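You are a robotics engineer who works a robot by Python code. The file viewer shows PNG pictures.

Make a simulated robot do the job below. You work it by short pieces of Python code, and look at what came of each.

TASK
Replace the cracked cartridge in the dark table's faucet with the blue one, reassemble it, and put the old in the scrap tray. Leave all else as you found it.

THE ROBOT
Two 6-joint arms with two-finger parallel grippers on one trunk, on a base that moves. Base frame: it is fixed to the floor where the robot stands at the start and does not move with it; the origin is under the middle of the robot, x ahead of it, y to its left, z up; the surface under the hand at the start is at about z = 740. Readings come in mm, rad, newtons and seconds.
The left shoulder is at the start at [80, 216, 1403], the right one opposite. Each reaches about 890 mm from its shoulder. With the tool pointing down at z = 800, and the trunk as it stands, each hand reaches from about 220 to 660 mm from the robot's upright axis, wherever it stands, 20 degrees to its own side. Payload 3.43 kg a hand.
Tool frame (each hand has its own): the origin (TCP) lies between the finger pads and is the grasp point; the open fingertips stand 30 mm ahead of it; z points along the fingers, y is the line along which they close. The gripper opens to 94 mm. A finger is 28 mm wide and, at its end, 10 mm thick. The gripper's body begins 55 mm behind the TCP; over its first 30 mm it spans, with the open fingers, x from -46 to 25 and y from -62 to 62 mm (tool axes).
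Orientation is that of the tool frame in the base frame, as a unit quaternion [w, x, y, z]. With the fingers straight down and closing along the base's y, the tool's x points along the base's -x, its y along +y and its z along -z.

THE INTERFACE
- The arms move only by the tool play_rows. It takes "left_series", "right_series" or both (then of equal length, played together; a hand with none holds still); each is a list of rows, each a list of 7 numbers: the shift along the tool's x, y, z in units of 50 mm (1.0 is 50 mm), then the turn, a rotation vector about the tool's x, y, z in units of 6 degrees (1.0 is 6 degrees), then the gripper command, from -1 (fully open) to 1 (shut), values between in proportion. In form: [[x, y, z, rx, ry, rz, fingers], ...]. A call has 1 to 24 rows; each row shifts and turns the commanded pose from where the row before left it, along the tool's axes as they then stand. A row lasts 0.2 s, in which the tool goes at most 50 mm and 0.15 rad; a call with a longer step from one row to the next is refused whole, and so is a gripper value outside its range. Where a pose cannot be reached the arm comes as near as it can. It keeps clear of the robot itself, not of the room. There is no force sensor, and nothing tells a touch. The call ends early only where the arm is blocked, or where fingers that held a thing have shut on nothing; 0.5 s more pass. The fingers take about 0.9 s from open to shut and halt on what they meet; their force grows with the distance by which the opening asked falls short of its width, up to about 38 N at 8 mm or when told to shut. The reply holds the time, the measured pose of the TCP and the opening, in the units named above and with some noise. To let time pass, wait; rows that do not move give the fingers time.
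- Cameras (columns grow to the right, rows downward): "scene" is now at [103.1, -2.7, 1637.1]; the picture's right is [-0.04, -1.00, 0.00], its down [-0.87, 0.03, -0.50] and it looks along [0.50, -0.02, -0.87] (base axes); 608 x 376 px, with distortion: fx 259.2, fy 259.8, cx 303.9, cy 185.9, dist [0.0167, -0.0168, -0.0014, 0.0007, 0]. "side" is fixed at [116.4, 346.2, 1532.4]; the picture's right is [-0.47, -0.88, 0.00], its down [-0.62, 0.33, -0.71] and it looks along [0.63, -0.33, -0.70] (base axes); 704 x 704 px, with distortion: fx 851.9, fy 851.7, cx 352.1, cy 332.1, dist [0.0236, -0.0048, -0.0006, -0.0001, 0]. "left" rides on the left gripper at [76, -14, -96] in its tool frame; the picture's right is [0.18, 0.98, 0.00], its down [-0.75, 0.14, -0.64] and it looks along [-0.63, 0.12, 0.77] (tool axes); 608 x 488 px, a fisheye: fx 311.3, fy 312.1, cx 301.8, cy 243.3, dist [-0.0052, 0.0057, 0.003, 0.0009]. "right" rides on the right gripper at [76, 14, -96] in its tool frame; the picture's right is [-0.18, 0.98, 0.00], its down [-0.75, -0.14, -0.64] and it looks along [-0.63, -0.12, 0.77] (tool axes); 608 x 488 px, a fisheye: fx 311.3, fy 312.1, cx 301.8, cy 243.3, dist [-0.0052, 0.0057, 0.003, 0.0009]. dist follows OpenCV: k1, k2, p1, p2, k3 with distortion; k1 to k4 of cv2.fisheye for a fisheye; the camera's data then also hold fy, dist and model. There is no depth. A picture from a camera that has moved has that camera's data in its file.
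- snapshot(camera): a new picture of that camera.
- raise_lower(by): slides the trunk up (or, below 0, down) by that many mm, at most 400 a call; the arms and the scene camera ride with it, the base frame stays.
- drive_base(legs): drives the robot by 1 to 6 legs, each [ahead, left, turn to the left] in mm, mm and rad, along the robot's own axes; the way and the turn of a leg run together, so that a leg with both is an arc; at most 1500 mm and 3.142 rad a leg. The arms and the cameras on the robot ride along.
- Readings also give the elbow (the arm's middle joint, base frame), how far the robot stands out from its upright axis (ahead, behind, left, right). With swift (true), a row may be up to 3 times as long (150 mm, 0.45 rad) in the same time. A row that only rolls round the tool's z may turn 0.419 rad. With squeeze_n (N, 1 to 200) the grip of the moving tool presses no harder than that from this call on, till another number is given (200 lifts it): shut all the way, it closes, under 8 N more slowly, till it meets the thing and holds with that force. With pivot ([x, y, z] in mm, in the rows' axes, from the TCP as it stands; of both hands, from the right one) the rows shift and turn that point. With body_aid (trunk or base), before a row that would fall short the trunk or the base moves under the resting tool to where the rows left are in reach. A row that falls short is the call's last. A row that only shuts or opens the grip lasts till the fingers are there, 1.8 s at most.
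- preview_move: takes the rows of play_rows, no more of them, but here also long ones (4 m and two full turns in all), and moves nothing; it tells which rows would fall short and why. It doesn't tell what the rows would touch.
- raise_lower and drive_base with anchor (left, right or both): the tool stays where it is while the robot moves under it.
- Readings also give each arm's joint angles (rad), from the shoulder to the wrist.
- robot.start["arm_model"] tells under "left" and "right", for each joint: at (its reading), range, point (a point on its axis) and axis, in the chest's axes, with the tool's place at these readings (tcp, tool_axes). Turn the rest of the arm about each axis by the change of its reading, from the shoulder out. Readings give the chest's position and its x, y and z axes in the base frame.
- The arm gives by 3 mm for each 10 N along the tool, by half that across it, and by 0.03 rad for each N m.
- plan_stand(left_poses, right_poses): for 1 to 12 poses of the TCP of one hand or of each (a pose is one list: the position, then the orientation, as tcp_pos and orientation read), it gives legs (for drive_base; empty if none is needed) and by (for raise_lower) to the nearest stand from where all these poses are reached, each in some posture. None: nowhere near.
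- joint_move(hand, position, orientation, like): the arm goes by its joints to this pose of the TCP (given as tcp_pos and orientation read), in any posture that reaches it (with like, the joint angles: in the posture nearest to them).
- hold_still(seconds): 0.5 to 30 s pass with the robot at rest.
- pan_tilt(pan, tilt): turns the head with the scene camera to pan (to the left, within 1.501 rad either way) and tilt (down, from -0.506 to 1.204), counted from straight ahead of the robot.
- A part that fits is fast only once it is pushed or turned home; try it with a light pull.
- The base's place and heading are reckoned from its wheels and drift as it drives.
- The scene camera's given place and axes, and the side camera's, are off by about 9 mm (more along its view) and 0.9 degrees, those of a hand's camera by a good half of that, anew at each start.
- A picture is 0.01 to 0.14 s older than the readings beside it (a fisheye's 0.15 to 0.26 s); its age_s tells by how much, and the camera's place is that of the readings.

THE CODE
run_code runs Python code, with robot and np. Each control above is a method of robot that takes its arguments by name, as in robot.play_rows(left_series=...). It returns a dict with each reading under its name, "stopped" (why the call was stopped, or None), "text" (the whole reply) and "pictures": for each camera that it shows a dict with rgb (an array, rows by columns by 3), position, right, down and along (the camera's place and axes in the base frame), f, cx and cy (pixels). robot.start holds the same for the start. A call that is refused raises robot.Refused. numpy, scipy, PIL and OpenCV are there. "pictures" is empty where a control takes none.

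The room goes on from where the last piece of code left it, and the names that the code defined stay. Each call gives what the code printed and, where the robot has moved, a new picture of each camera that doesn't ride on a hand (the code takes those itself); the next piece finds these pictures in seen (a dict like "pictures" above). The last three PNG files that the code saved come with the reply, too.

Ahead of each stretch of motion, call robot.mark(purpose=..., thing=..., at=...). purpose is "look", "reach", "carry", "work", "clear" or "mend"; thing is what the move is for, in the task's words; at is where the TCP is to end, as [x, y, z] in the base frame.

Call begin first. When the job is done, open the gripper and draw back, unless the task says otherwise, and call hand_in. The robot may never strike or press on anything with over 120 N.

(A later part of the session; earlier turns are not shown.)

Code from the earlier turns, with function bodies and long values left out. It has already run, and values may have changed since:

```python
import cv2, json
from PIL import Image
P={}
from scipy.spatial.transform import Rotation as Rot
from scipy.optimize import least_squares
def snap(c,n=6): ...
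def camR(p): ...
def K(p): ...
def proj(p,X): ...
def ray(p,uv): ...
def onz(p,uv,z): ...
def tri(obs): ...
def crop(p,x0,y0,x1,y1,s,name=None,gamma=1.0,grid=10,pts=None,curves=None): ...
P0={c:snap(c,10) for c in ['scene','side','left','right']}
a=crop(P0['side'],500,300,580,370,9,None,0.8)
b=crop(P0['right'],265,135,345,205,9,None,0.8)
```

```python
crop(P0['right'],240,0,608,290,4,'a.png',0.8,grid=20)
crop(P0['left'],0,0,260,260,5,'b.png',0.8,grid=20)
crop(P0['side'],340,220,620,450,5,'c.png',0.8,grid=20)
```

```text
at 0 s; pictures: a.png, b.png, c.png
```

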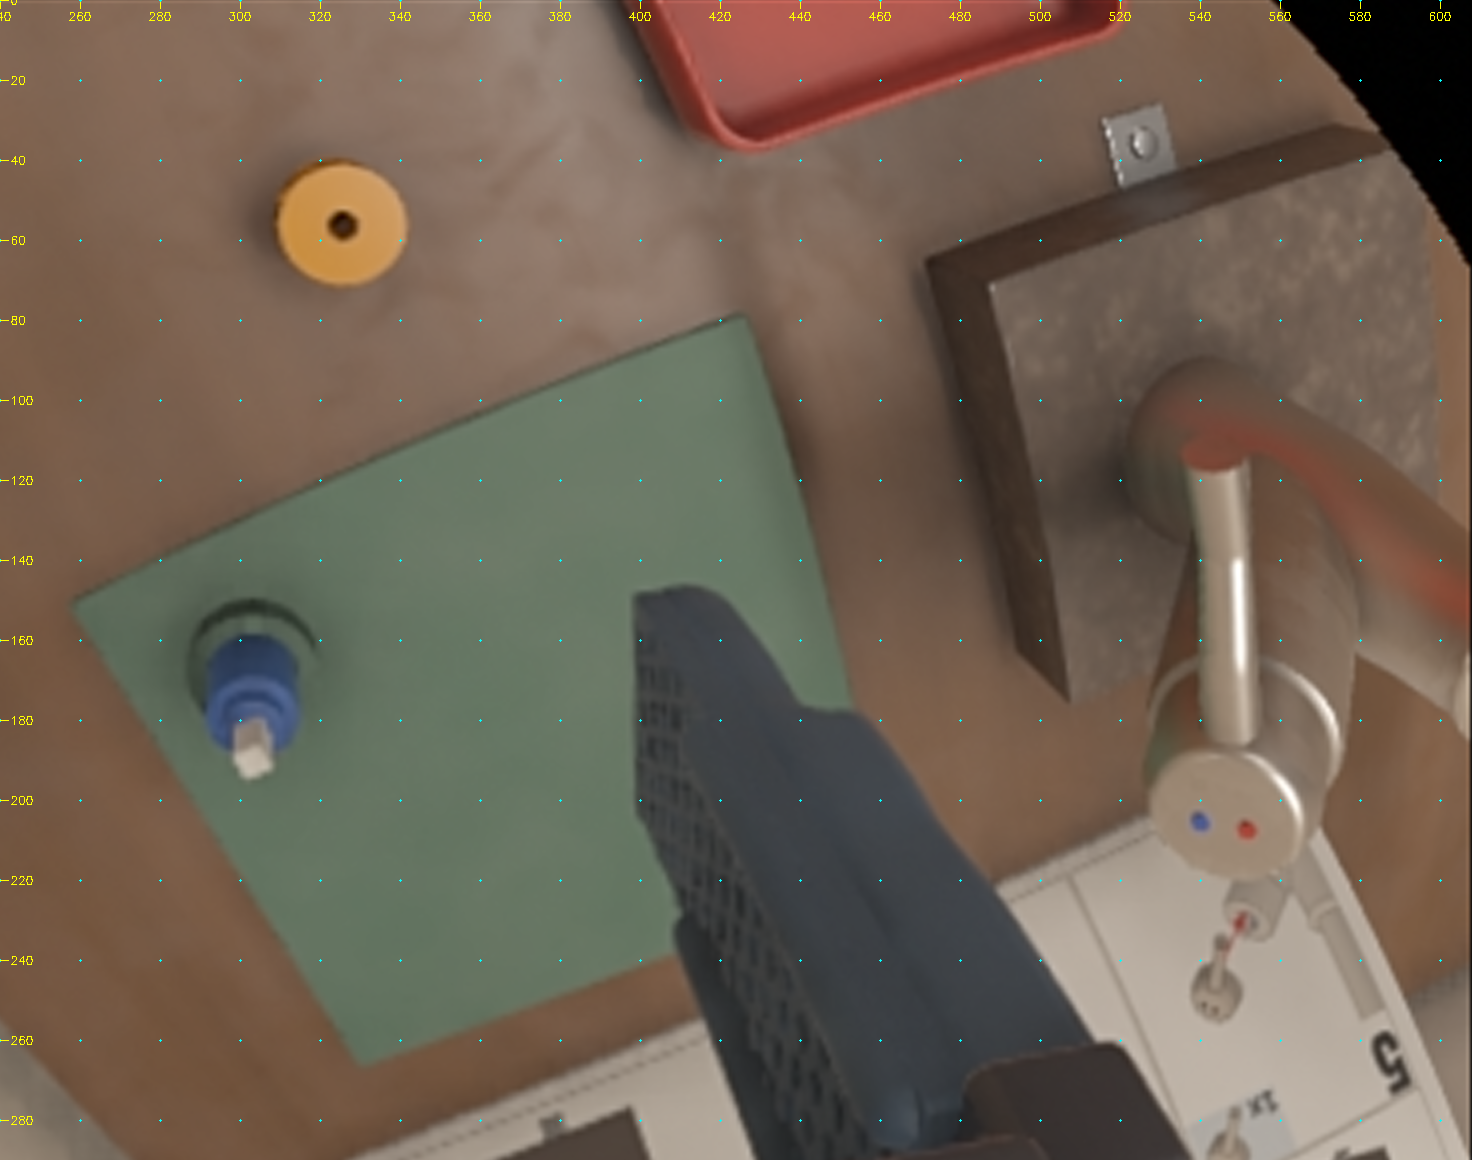

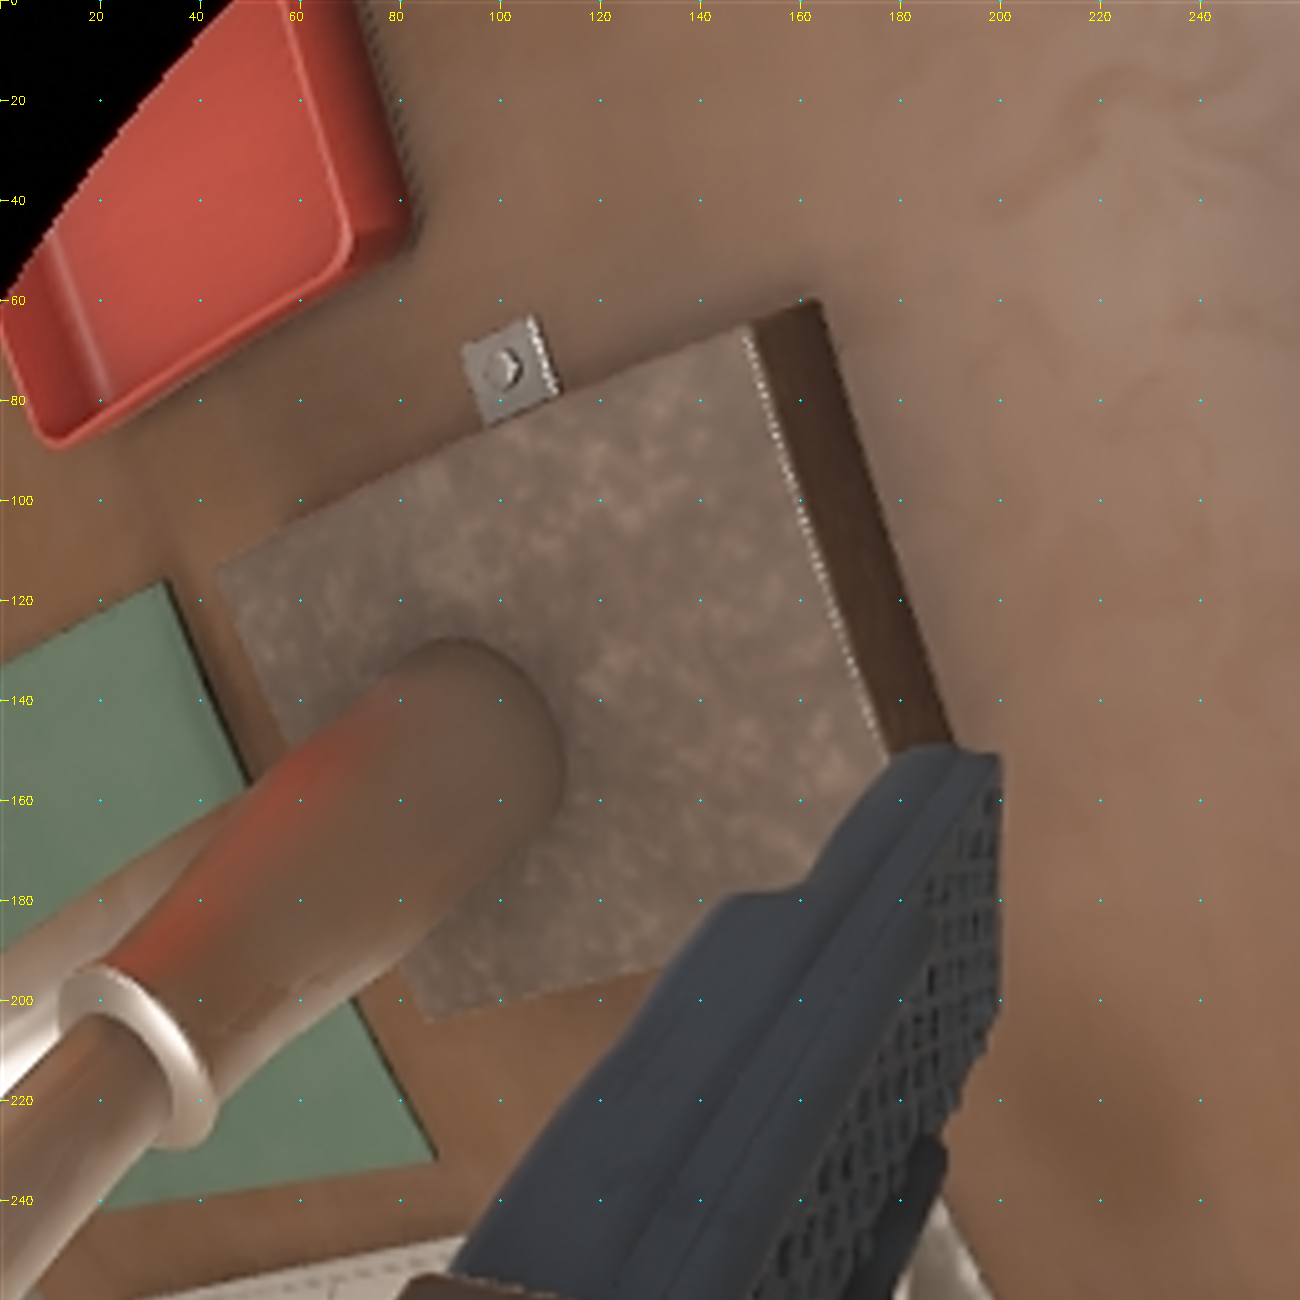

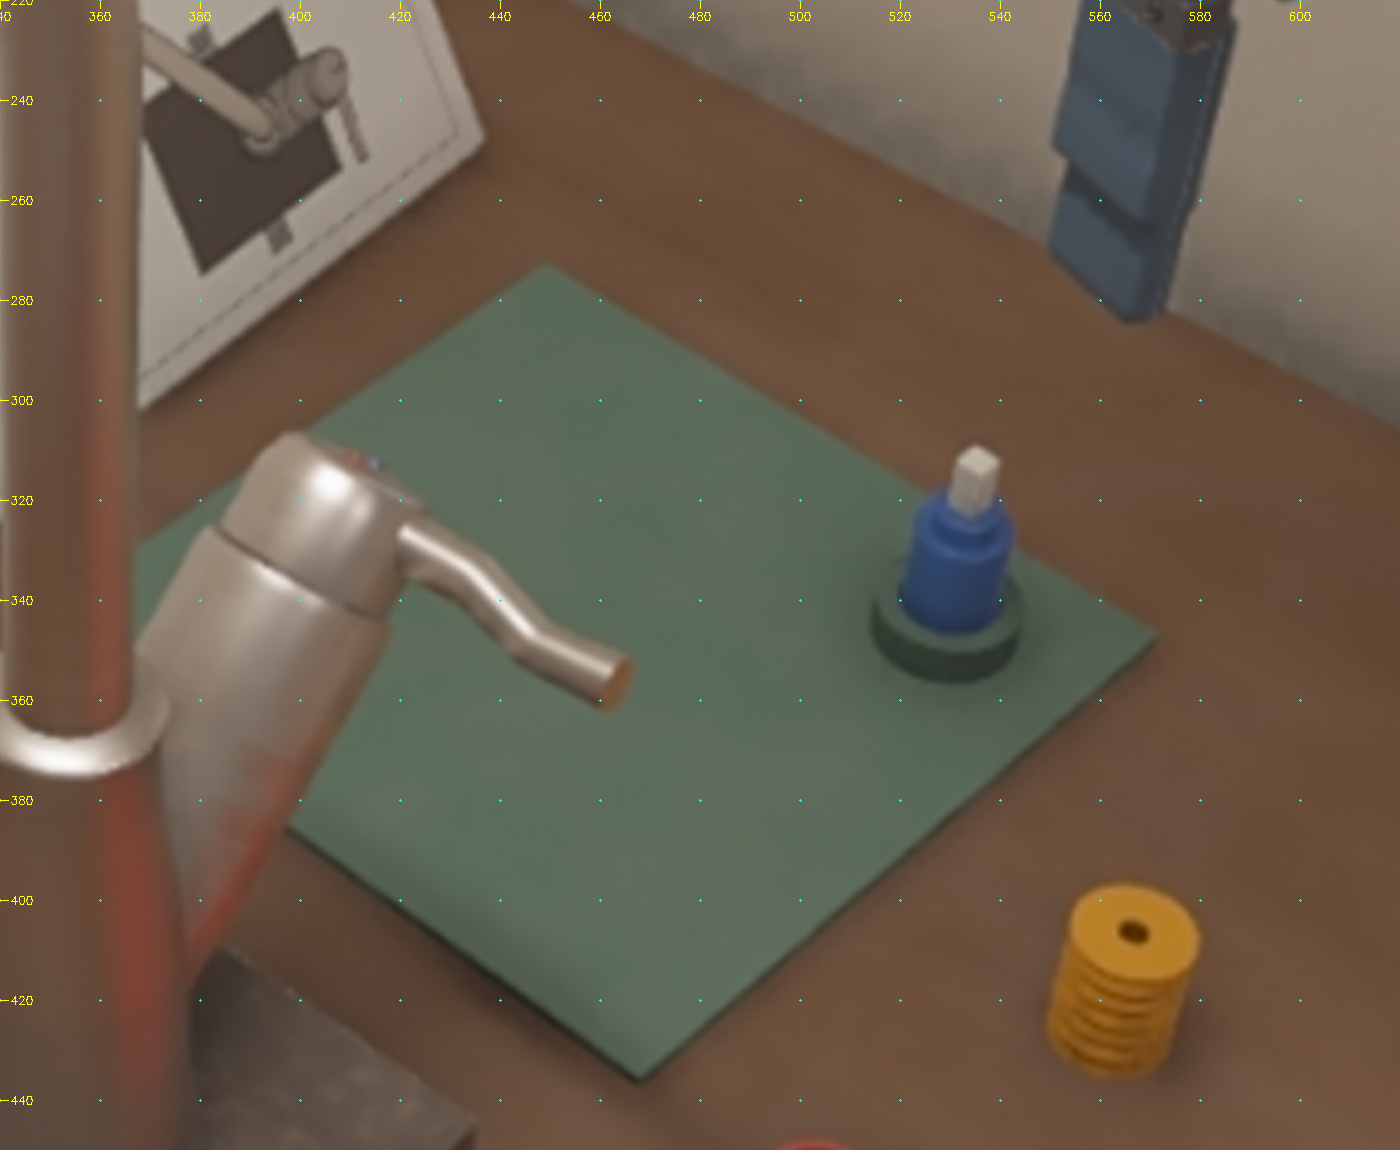

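```python
OBS={
'matA':{'side':(467.8,435.0),'right':(425.7,78.5),'left':(32.5,115.7),'scene':(321.3,188.5)},
'matB':{'side':(571.6,346.5),'right':(257.7,150.7),'scene':(370.3,174)},
'matC':{'side':(449.3,272.2),'right':(331.2,266.5),'scene':(349.5,135.7)},
'spool':{'side':(566.7,406.3),'right':(325.7,56.2),'scene':(351.2,192.7)},
'stem':{'side':(535.5,312),'right':(303.3,190.5),'scene':(359.7,160)},
'bolt':{'side':(393.4,514.8),'right':(525.8,35.6),'left':(100,74),'scene':(286.3,202.6)},
'bTNR':{'side':(435,444.5),'right':(487.6,71.3),'left':(43,114),'scene':(306,188.7)},
'bBNR':{'side':(433.3,465),'right':(471.3,65),'scene':(306,192.8)},
'bTFR':{'right':(507.5,176),'left':(85.5,204.3)},
'bTNL':{'left':(149.3,65),'scene':(262.7,203.3)},
'bBNL':{'left':(163.6,59.7),'right':(574,30.7),'scene':(264,207)},
'blue':{'side':(415,312.7),'right':(540,205.4)},
'red':{'side':(410.5,311.5),'right':(551.7,207.4)},
'lever':{'side':(463.4,356.8),'right':(543.3,113),'scene':(313.8,169)},
'ring':{'side':(353.5,362),'left':(27.5,211.3),'scene':(282.2,158.7)},
}
cams=['side','scene','left','right']
def adj(p,d):
    q=dict(p); R=camR(p); q['position']=p['position']+R@d[:3]
    R=R@Rot.from_rotvec(d[3:]).as_matrix(); q['right'],q['down'],q['along']=R.T; return q
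names=list(OBS)
X0=np.array([tri([(P0[c],uv) for c,uv in OBS[n].items()])[0] for n in names])
def res(x):
    r=[];C={}
    for i,c in enumerate(cams):
        d=x[6*i:6*i+6]; C[c]=adj(P0[c],d); s=1 if i<2 else .55
        r+=list(d[:3]/(np.array([4,4,7])*s))+list(d[3:]/(0.009*s))
    X=x[24:].reshape(-1,3); D=dict(zip(names,X))
    for n in names:
        for c,uv in OBS[n].items(): r+=list((proj(C[c],D[n])[0]-uv)/0.5)
    r+=[(D['matA'][2]-D['matB'][2])/.3,(D['matA'][2]-D['matC'][2])/.3,(D['bTNR'][2]-D['bTNL'][2])/.3,(D['bTNR'][2]-D['bTFR'][2])/.3,(D['bBNR'][2]-D['bBNL'][2])/.3,(D['matA'][2]-D['bBNL'][2]-2)/1]
    return np.array(r)
s=least_squares(res,np.r_[np.zeros(24),X0.ravel()],x_scale='jac')
print(s.cost,s.x[:24].reshape(4,6))
C0={c:adj(P0[c],s.x[6*i:6*i+6]) for i,c in enumerate(cams)}
D=dict(zip(names,s.x[24:].reshape(-1,3)))
for n,x0 in zip(names,X0): print(n,D[n],x0)
for a,b in [('matA','matB'),('matB','matC'),('bTNL','bTNR'),('bTNR','bTFR'),('red','blue')]:
    v=D[b]-D[a]; print(a,b,np.linalg.norm(v),np.degrees(np.arctan2(v[1],v[0])))
crop(C0['scene'],280,0,608,376,3.5,'a.png',0.8,grid=20)
```

```text
14.15265512111151 [[-0.803  1.263 -9.021 -0.001  0.003  0.002]
 [-2.487 -2.437 12.82  -0.001 -0.017  0.001]
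 [ 0.06   0.357 -3.312 -0.001 -0.006 -0.001]
 [-1.333 -0.39   1.715 -0.004  0.    -0.004]]
matA [600.491 -67.886 742.719] [603.264 -73.322 738.065]
matB [ 659.38  -268.566  742.715] [ 667.371 -281.209  729.935]
matC [ 859.785 -208.373  742.733] [ 869.558 -218.658  734.166]
spool [ 561.616 -175.825  775.973] [ 561.427 -181.837  777.324]
stem [ 687.611 -219.967  802.964] [ 694.099 -229.544  795.033]
bolt [545.798  65.639 744.845] [546.752  62.059 743.244]
bTNR [585.741  -9.458 777.246] [587.201 -13.76  774.461]
bBNR [585.039  -9.622 741.066] [583.781 -15.696 746.237]
bTFR [717.037  34.742 777.156] [718.011  39.071 774.555]
bTNL [530.221 149.672 777.256] [538.05  138.408 748.832]
bBNL [530.095 150.379 741.122] [529.824 145.539 741.608]
blue [664.471 -23.267 908.583] [665.108 -20.924 910.083]
red [662.368 -15.928 915.523] [662.947 -13.614 917.059]
lever [588.913 -35.938 903.673] [587.582 -42.134 907.241]
ring [632.311  68.951 907.557] [646.049  56.97  890.355]
matA matB 209.142568848233 -73.64571567024703
matB matC 209.24883933659987 16.71810742171616
bTNL bTNR 168.53753818717286 -70.76632830192767
bTNR bTFR 138.5355446410453 18.60550175819873
red blue 10.316742604937208 -74.00906368594593
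at 0 s; pictures: a.png
```

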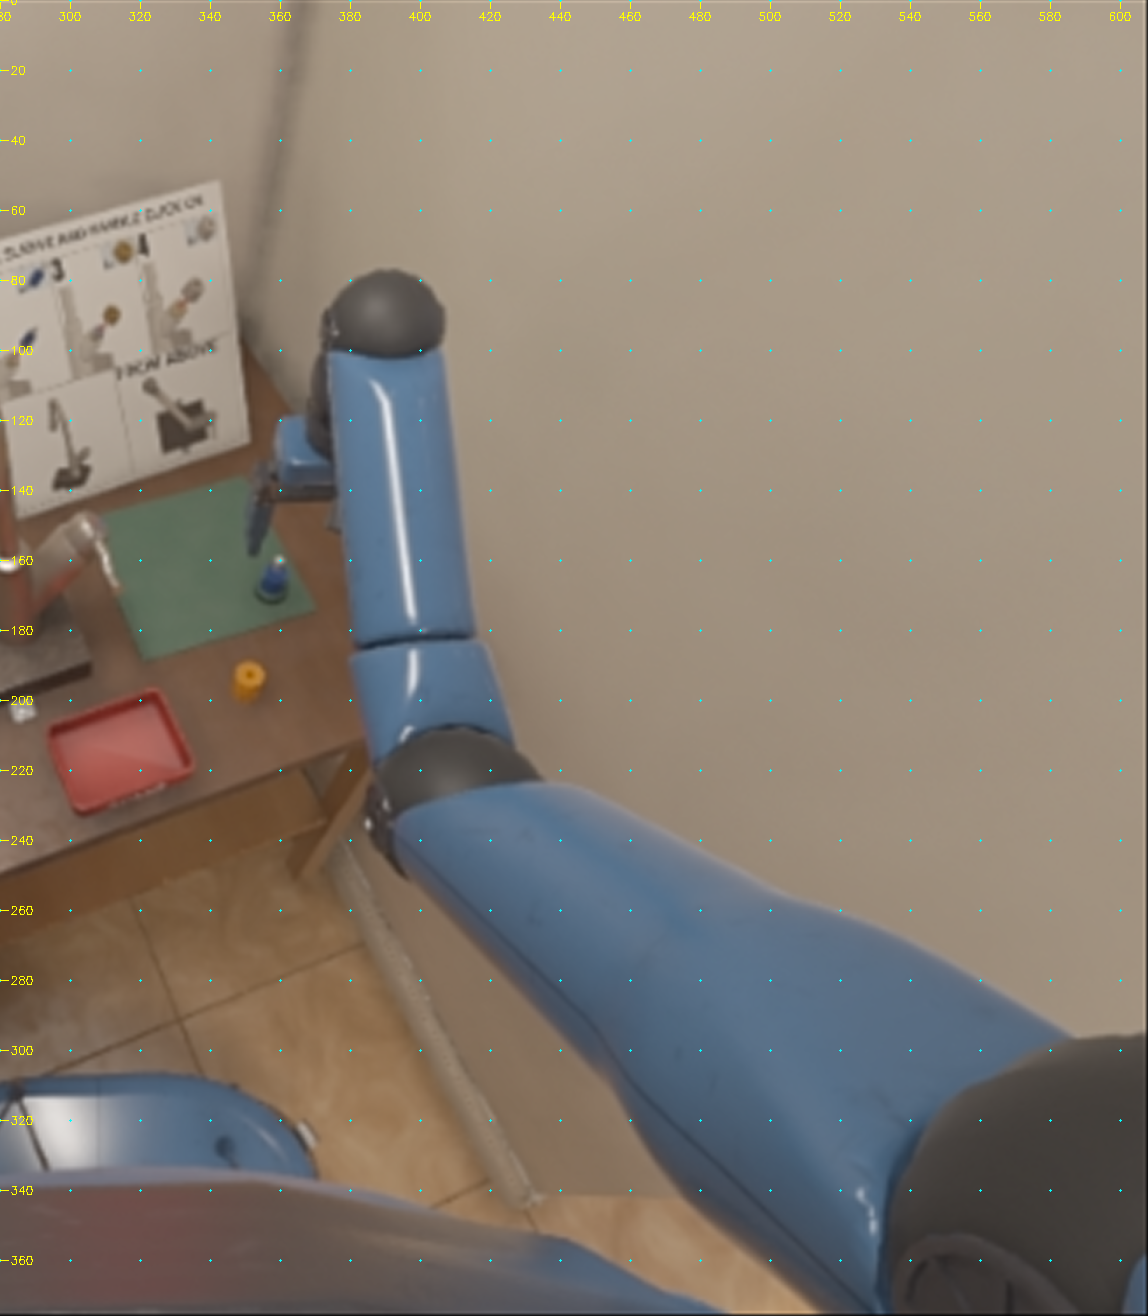

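```python
for uv in [(373,244),(427,342)]: print('wall floor',onz(C0['scene'],uv,0))
for uv in [(113,103),(295,314)]: print('table edge',onz(C0['right'],uv,741))
for uv in [(503,448),(574,496),(504,572),(433,516)]: print('tray',onz(C0['side'],uv,765))
print('card',onz(C0['side'],(437,248),741),tri([(C0['side'],(361,49)),(C0['scene'],(343,51.5))]))
def axv(az,tl): return np.array([np.sin(tl)*np.cos(az),np.sin(tl)*np.sin(az),np.cos(tl)])
def sdist(p,uv,A,a):
    v=ray(p,uv); n=np.cross(v,a); n/=np.linalg.norm(n); return (p['position']-A)@n
def cdist(p,uv,A,a):
    v=ray(p,uv); X=p['position']+v*((A-p['position'])@a)/(v@a); return np.linalg.norm(X-A)
sil={'side':[(381,325.5),(367.5,348.5),(418,347),(397,385),(378,418)],'right':[(527,175),(533,150),(538,132),(579.3,155),(578,175),(576.3,187)]}
top=[(527.5,200),(535,190),(547,187.5),(560,193),(565.5,205),(561,216.5),(550,220),(537,215)]
def r2(x):
    A=x[:3];a=axv(x[3],x[4]);r=[]
    for c in sil:
        for uv in sil[c]: r.append(abs(sdist(C0[c],uv,A,a))-x[5])
    for uv in top: r.append(cdist(C0['right'],uv,A,a)-x[6])
    r+=list(proj(C0['side'],A)[0]-[412,313.7])
    n=np.cross(a,[0,0,1]);n/=np.linalg.norm(n); r.append((D['ring']-A)@n)
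    return r
s2=least_squares(r2,[663,-19,912,np.radians(-71),.78,19,14]);print(s2.x,np.degrees(s2.x[3:5]),np.array(s2.fun))
A0=s2.x[:3];a0=axv(*s2.x[3:5])
def basis(a):
    u=np.cross([0,0,1],a); 
    if np.linalg.norm(u)<1e-6: u=np.array([1.,0,0])
    u/=np.linalg.norm(u); return u,np.cross(a,u)
def circ(A,a,r,n=48):
    u,v=basis(a);t=np.linspace(0,2*np.pi,n+1); return A+r*(np.outer(np.cos(t),u)+np.outer(np.sin(t),v))
u0,v0=basis(a0);print(u0,v0,[(D['lever']-A0)@w for w in (u0,v0,a0)])
cs=[(0,s2.x[6]),(-25,17),(-26,s2.x[5]),(-66,s2.x[5])]
crop(C0['side'],320,280,480,440,7,'a.png',0.8,curves=[proj(C0['side'],circ(A0+h*a0,a0,r)) for h,r in cs])
crop(C0['right'],470,70,608,240,7,'b.png',0.8,curves=[proj(C0['right'],circ(A0+h*a0,a0,r)) for h,r in cs])
crop(C0['side'],520,0,704,300,4,'c.png',0.7,grid=20)
```

```text
wall floor [ 597.21  -430.206    0.   ]
wall floor [  56.858 -630.045    0.   ]
table edge [ 550.435 -427.743  741.   ]
table edge [ 969.048 -286.022  741.   ]
tray [552.951 -80.926 765.   ]
tray [ 463.928 -110.689  765.   ]
tray [424.944   8.734 765.   ]
tray [513.917  36.745 765.   ]
card [ 915.843 -223.295  741.   ] (array([1061.496, -171.724, 1000.914]), [1.551697822047422, 1.5516978220474484])
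[662.163 -18.046 910.973  -1.243   0.778  23.46   16.908] [-71.223  44.576] [-0.484  0.128 -0.598 -0.058 -0.305  0.11   0.723 -0.013  0.157  0.394 -0.054  0.498 -0.472  0.077  0.564 -0.445 -0.047  0.277 -0.452  0.063  0.302  0.259]
[ 0.947  0.322 -0.   ] [-0.229  0.674  0.702] [np.float64(-75.109832079873), np.float64(-0.39472675230013193), np.float64(-9.859426849898814)]
at 0 s; pictures: a.png, b.png, c.png
```

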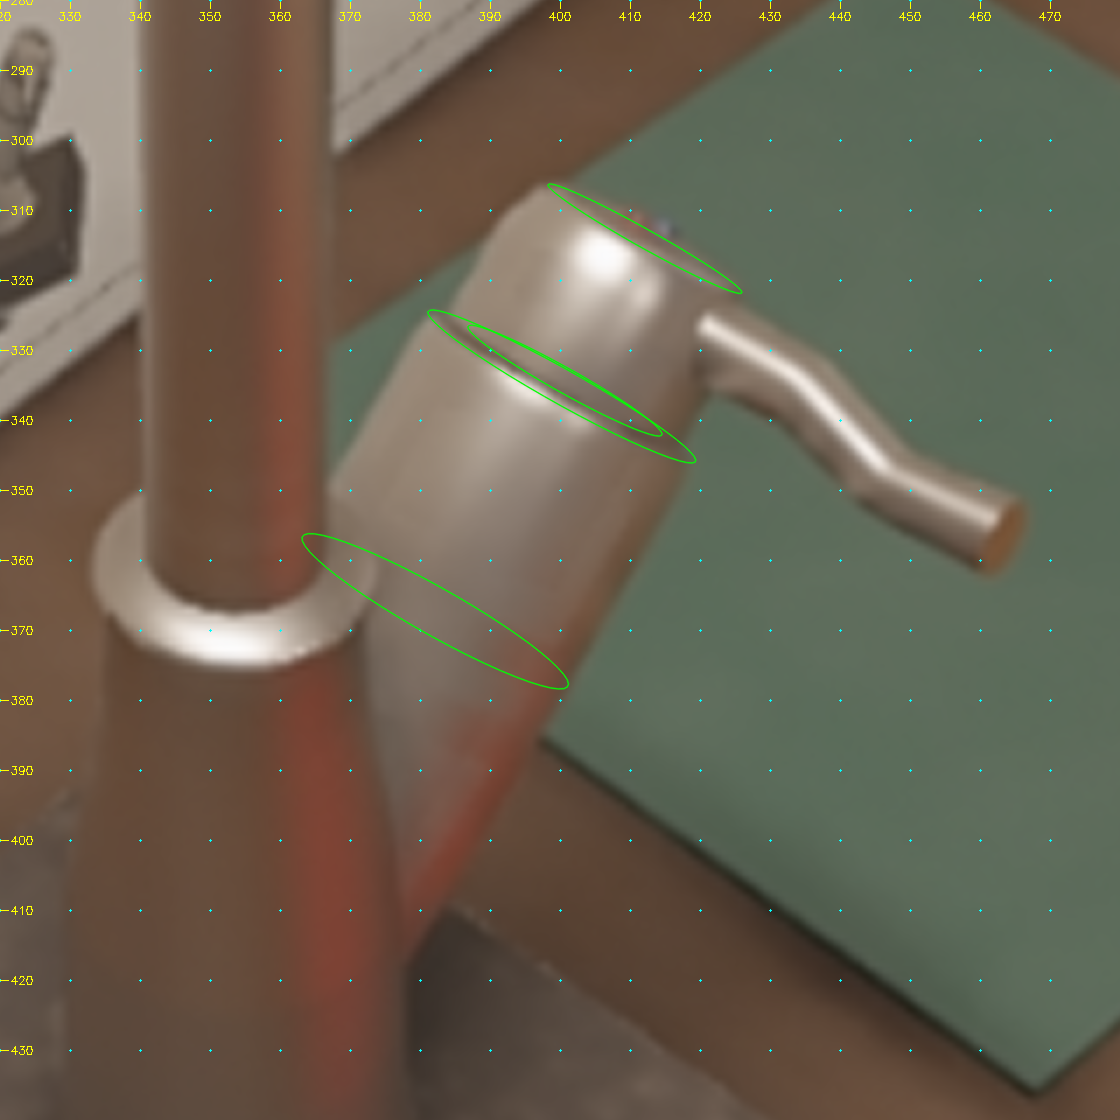

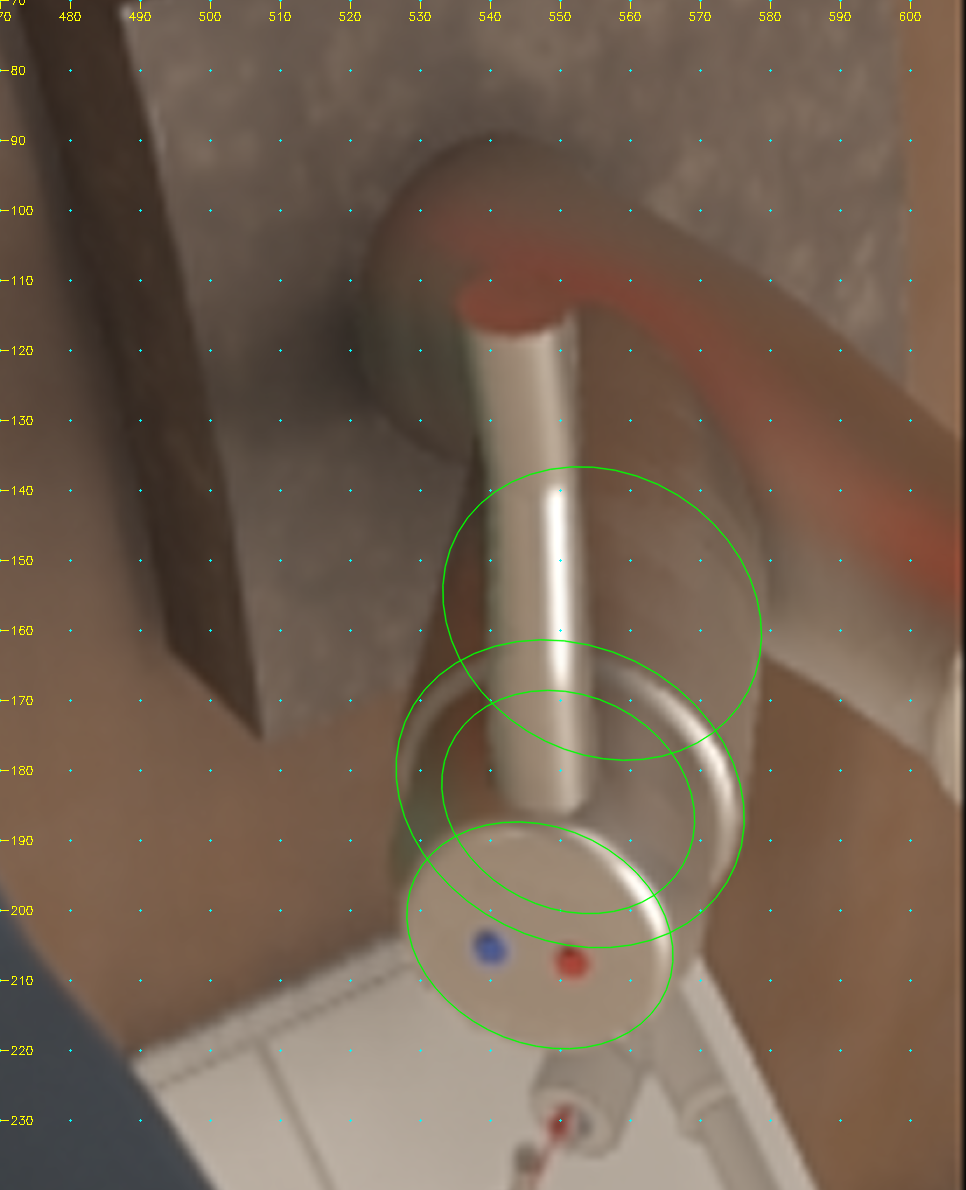

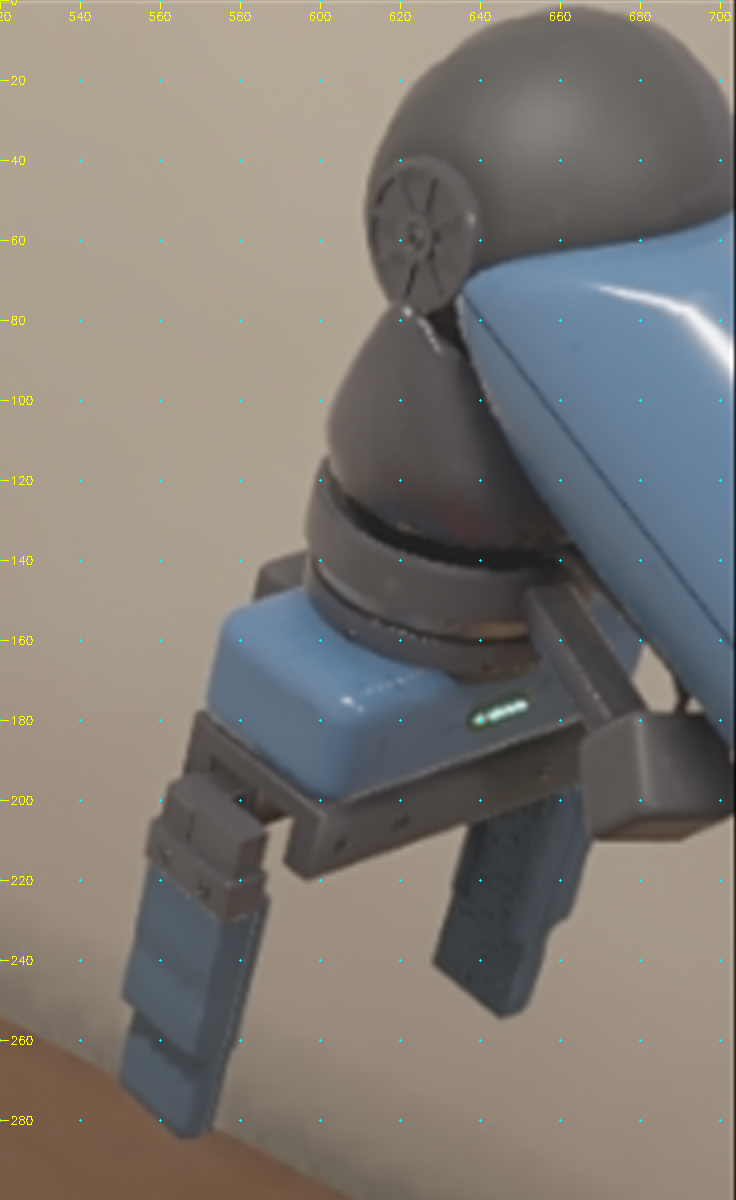

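```python
AM=robot.start['arm_model']['right']
def fk(q):
    p=np.array(AM['tcp'],float);R=np.array(AM['tool_axes'],float).T
    for i in range(6,-1,-1):
        ax=np.array(AM['axis'][i],float)
        if np.linalg.norm(ax)<.5: continue
        Q=Rot.from_rotvec(ax/np.linalg.norm(ax)*(q[i]-AM['at'][i])).as_matrix();o=np.array(AM['point'][i])
        p=o+Q@(p-o);R=Q@R
    return p,R
def ik(p,R,cp,cR,q0=None):
    pc=cR.T@(p-cp);Rc=cR.T@R
    def f(x):
        a,b=fk(np.insert(x,2,0)); return np.r_[a-pc,200*Rot.from_matrix(b.T@Rc).as_rotvec()]
    s=least_squares(f,np.delete(AM['at'] if q0 is None else q0,2)); return np.insert(s.x,2,0),np.linalg.norm(s.fun)
def Rz(t): return Rot.from_rotvec([0,0,t]).as_matrix()
def Rdown(yaw): return Rz(yaw)@np.diag([-1.,1,-1])
def Rax(a,roll=0):
    u,v=basis(a); return np.stack([-u,v,-a],1)@Rz(roll)
def quat(R): q=Rot.from_matrix(R).as_quat(); return [q[3],q[0],q[1],q[2]]
def q2R(q): return Rot.from_quat([q[1],q[2],q[3],q[0]]).as_matrix()
e1=(D['matC']-D['matB']);e1/=np.linalg.norm(e1);e2=np.cross(e1,[0,0,1])
def matp(i,j,z): return D['matA']+i*e1+j*e2+[0,0,z]
yaw=np.radians(19)
for th,bx,by,dz in [(0.38,96,-11,0),(0.38,96,-11,-60),(0.40,110,-20,-50)]:
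    cR=Rz(th);cp=np.array([bx,by,1402+dz])+cR@[-10,1,0]
    print(th,bx,by,dz)
    for n,p,R in [('handle',A0+8*a0,Rax(a0)),('back',A0+90*a0,Rax(a0)),('nut',A0-25*a0,Rax(a0)),('blue',matp(40,170,45),Rdown(yaw)),('m1',matp(35,85,35),Rdown(yaw)),('m2',matp(95,85,35),Rdown(yaw)),('m3',matp(155,85,35),Rdown(yaw)),('m4',matp(110,160,35),Rdown(yaw)),('tray',np.array([489,-36,800.]),Rdown(yaw)),('trayup',np.array([489,-36,900.]),Rdown(yaw))]:
        print('  ',n,p,*ik(p,R,cp,cR))
# finger corners in right cam
pr=np.array(robot.start['right_tcp_pos']);Rr=q2R(robot.start['right_orientation'])
fc=np.array([[x,y,30] for x in (14,-14) for y in (47,-47,57,-57)],float)
print(proj(P0['right'],pr+fc@Rr.T))
a=crop(P0['right'],130,170,230,280,7,None,0.6,pts=proj(P0['right'],pr+fc@Rr.T))
b=crop(P0['right'],380,130,480,240,7,None,0.6,pts=proj(P0['right'],pr+fc@Rr.T))
Image.fromarray(np.hstack([a,b])).save('a.png')
crop(C0['side'],540,190,680,300,8,'b.png',0.7,pts=proj(C0['side'],pr+fc@Rr.T))
crop(C0['scene'],30,70,290,300,5,'c.png',0.8,grid=20)
```

```text
0.38 96 -11 0
   handle [663.97  -23.362 916.671] [ 0.327  0.325  0.     1.336  0.773 -1.828 -0.133] 7.57391793495338e-12
   back [682.495 -77.851 975.082] [ 0.441  0.39   0.     1.422  0.802 -2.013 -0.104] 4.56856657990627e-12
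   nut [656.515  -1.434 893.165] [ 0.279  0.312  0.     1.282  0.768 -1.746 -0.146] 9.673724343854804e-12
   blue [ 687.703 -219.194  787.722] [ 0.458  0.284  0.     1.175 -0.    -1.459 -0.409] 2.384592618969204e-13
   m1 [ 658.463 -139.225  777.722] [ 0.272  0.202  0.     1.258 -0.    -1.46  -0.224] 6.54096209746879e-12
   m2 [ 715.927 -121.965  777.727] [ 0.249  0.403  0.     0.963 -0.    -1.366 -0.201] 1.7518538461588734e-13
   m3 [ 773.391 -104.705  777.732] [ 0.231  0.758  0.     0.323 -0.    -1.082 -0.183] 3.652375128209007e-13
   m4 [ 751.867 -189.48   777.728] [ 0.39   0.542  0.     0.732 -0.    -1.274 -0.341] 9.135379655720191e-13
   tray [489. -36. 800.] [-0.158 -0.18   0.     1.76   0.    -1.58   0.207] 1.3859768476624786e-13
   trayup [489. -36. 900.] [-0.158 -0.165  0.     2.061 -0.    -1.896  0.207] 1.337254268974986e-13
0.38 96 -11 -60
   handle [663.97  -23.362 916.671] [ 0.327  0.337  0.     1.507  0.817 -1.956  0.004] 2.667512564396979e-13
   back [682.495 -77.851 975.082] [ 0.441  0.426  0.     1.557  0.872 -2.128  0.041] 2.3000678830718147e-13
   nut [656.515  -1.434 893.165] [ 0.279  0.312  0.     1.47   0.801 -1.879 -0.01 ] 1.13951073829369e-12
   blue [ 687.703 -219.194  787.722] [ 0.457  0.26   0.     1.399 -0.    -1.659 -0.409] 1.0517809967657914e-11
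   m1 [ 658.463 -139.225  777.722] [ 0.272  0.179  0.     1.478 -0.    -1.657 -0.224] 1.9483444008279737e-13
   m2 [ 715.927 -121.965  777.727] [ 0.249  0.358  0.     1.225 -0.    -1.583 -0.201] 1.807018163604032e-13
   m3 [ 773.391 -104.705  777.732] [ 0.231  0.576  0.     0.872 -0.    -1.448 -0.183] 1.7782536509575146e-13
   m4 [ 751.867 -189.48   777.728] [ 0.39   0.467  0.     1.055 -0.    -1.522 -0.341] 2.0865872751836487e-13
   tray [489. -36. 800.] [-0.158 -0.182  0.     1.95  -0.    -1.768  0.207] 2.305787084632594e-13
   trayup [489. -36. 900.] [-0.158 -0.112  0.     2.208 -0.    -2.096  0.207] 1.2930897413269719e-13
0.4 110 -20 -50
   handle [663.97  -23.362 916.671] [ 0.332  0.285  0.     1.552  0.814 -1.94   0.009] 4.592512191910247e-13
   back [682.495 -77.851 975.082] [ 0.45   0.371  0.     1.612  0.871 -2.12   0.047] 1.722607176141405e-13
   nut [656.515  -1.434 893.165] [ 0.282  0.262  0.     1.511  0.798 -1.861 -0.005] 2.043283960192972e-12
   blue [ 687.703 -219.194  787.722] [ 0.467  0.209  0.     1.438 -0.    -1.647 -0.398] 1.221410260150904e-13
   m1 [ 658.463 -139.225  777.722] [ 0.273  0.132  0.     1.507 -0.    -1.639 -0.204] 2.6314511269280937e-13
   m2 [ 715.927 -121.965  777.727] [ 0.251  0.309  0.     1.266 -0.    -1.575 -0.183] 2.6984374277175086e-13
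   m3 [ 773.391 -104.705  777.732] [ 0.235  0.517  0.     0.939 -0.    -1.457 -0.167] 9.946113718421434e-12
   m4 [ 751.867 -189.48   777.728] [ 0.398  0.411  0.     1.113 -0.    -1.523 -0.329] 1.9633504138568675e-13
   tray [489. -36. 800.] [-0.189 -0.215  0.     1.948  0.    -1.733  0.258] 1.6514685975114338e-13
   trayup [489. -36. 900.] [-0.189 -0.156  0.     2.216 -0.    -2.06   0.258] 1.367043476718317e-13
[[401.223 161.917]
 [201.787 194.885]
 [421.984 159.585]
 [183.819 198.808]
 [401.648 212.586]
 [220.724 239.501]
 [420.459 210.009]
 [203.868 242.205]]
at 0 s; pictures: a.png, b.png, c.png
```

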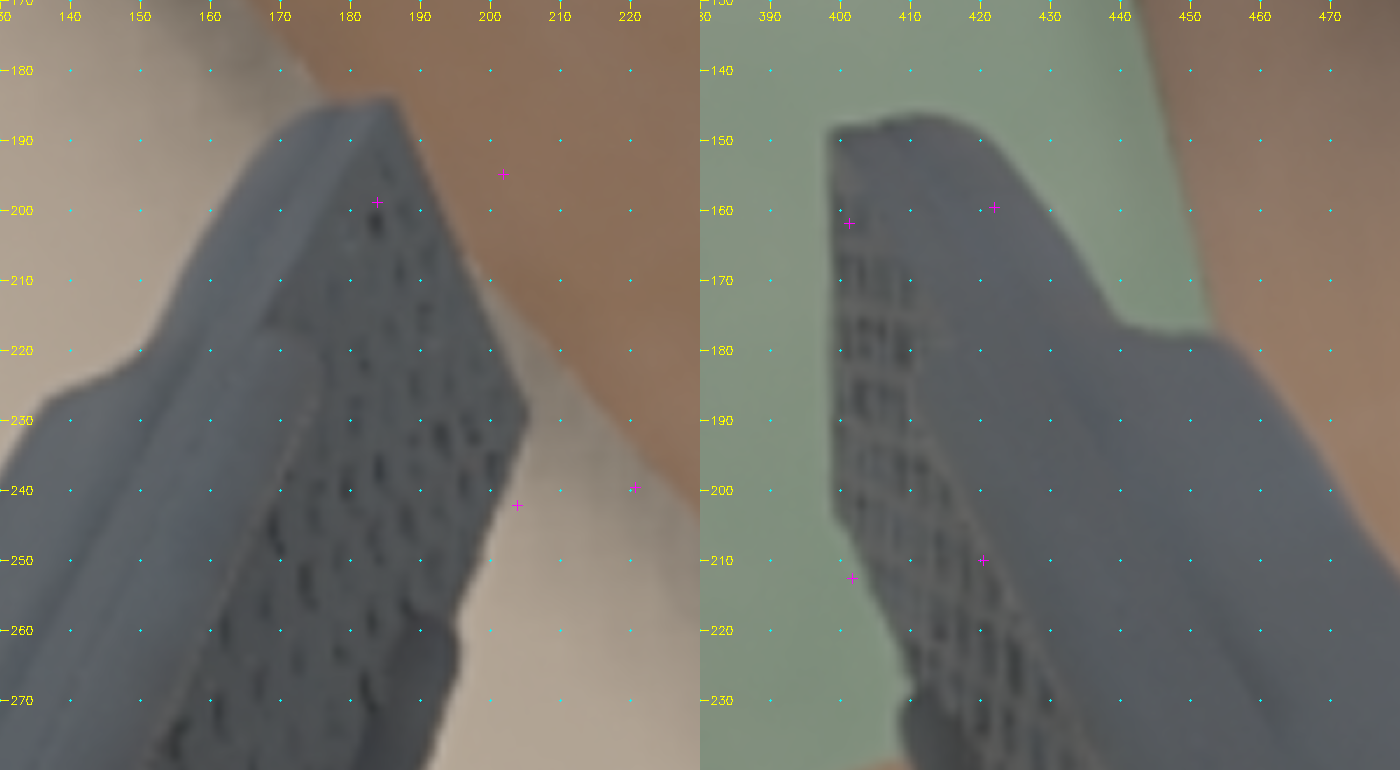

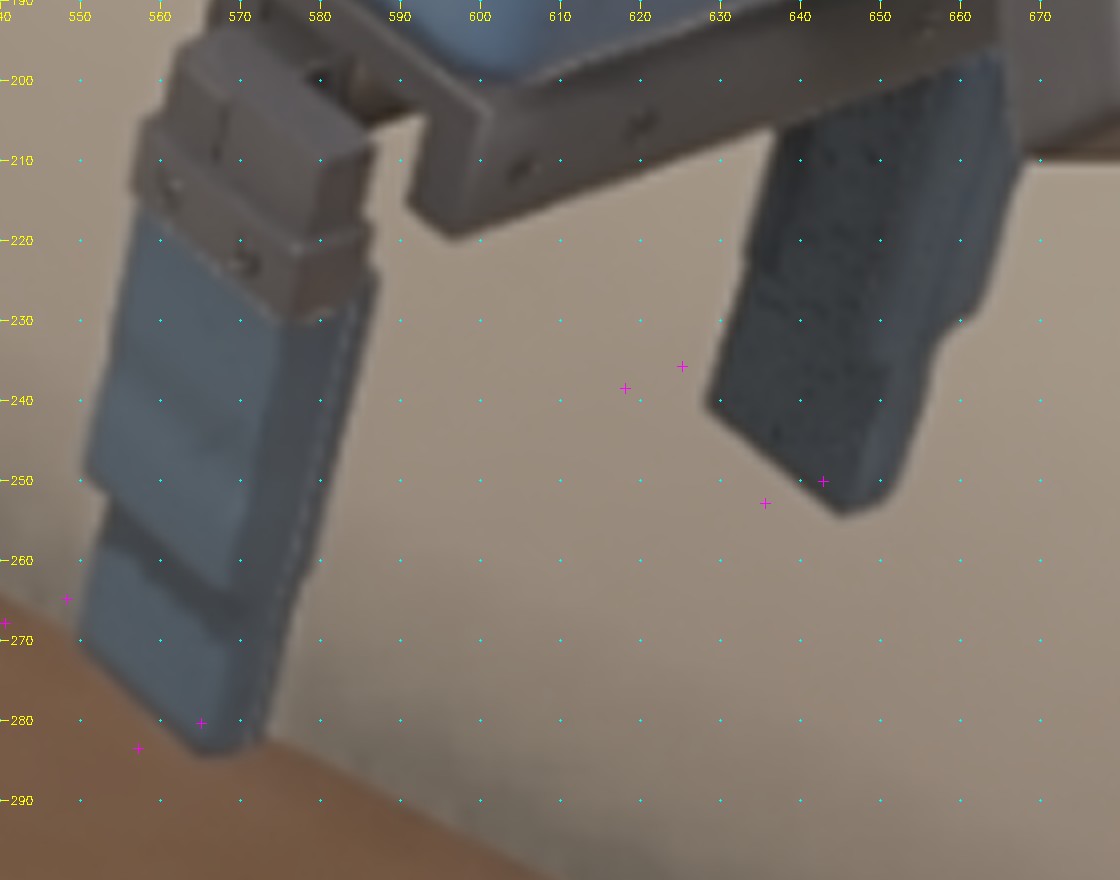

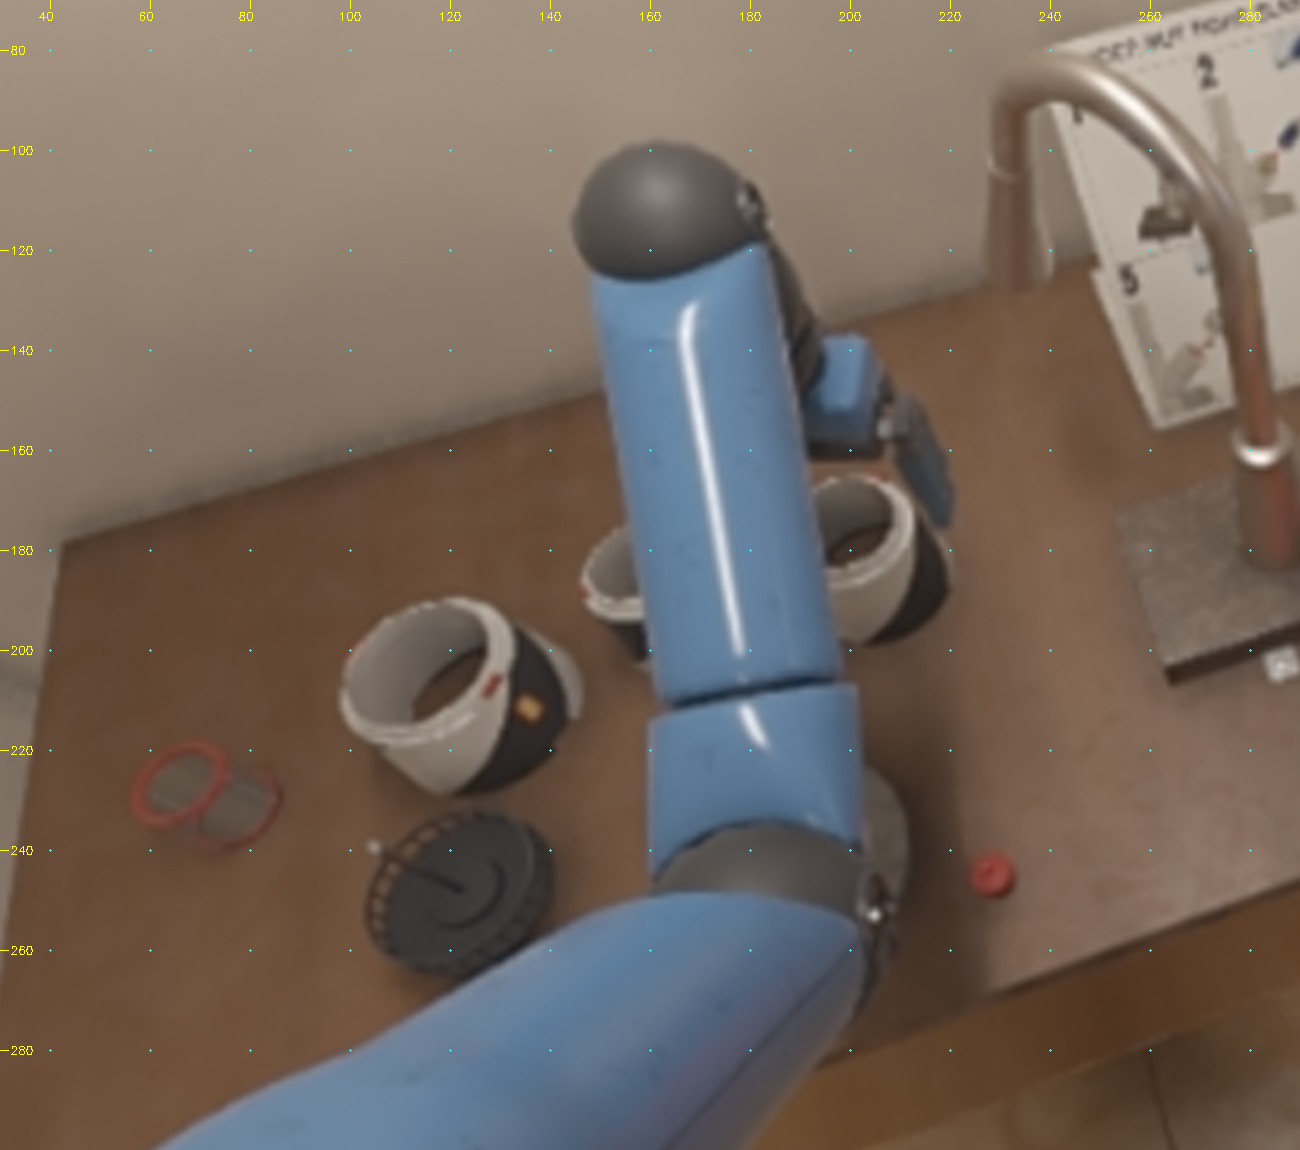

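```python
for i in range(4):
    r=robot.snapshot(camera='right');p=r['pictures']['right'];print(p['position'],p['right'],p['along'])
r=robot.preview_move(right_series=[[0,0,0,0,0,0,-1]]);print(r)
pl=np.array(robot.start['left_tcp_pos']);Rl=q2R(robot.start['left_orientation'])
print(robot.start['left_orientation'],robot.start['right_orientation'],robot.start['right_joint angles'])
a=crop(P0['left'],130,130,230,240,7,None,0.6,pts=proj(P0['left'],pl+fc@Rl.T))
b=crop(P0['left'],370,170,470,280,7,None,0.6,pts=proj(P0['left'],pl+fc@Rl.T))
Image.fromarray(np.hstack([a,b])).save('a.png')
crop(C0['side'],0,400,160,640,5,'b.png',0.7,pts=proj(C0['side'],pl+fc@Rl.T))
crop(C0['left'],300,0,608,260,4,'c.png',0.7,grid=20)
```

```text
[ 527.3 -189.7 1080.6] [ 0.184  0.983 -0.001] [ 0.63  -0.119 -0.767]
[ 527.3 -189.7 1080.6] [ 0.184  0.983 -0.001] [ 0.63  -0.119 -0.767]
[ 527.3 -189.7 1080.6] [ 0.184  0.983 -0.001] [ 0.63  -0.119 -0.767]
[ 527.3 -189.7 1080.6] [ 0.184  0.983 -0.001] [ 0.63  -0.119 -0.767]
{'stopped': None, 'text': 'every row is in reach', 'every row is in reach': '', 'pictures': {}}
[0.001, 0.0, 1.0, 0.001] [0.0, 0.0, 1.0, 0.0] [-0.023, 0.531, 0.0, 1.415, 0.0, -1.946, 0.023]
at 0 s; pictures: scene, side, a.png, b.png, c.png
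```

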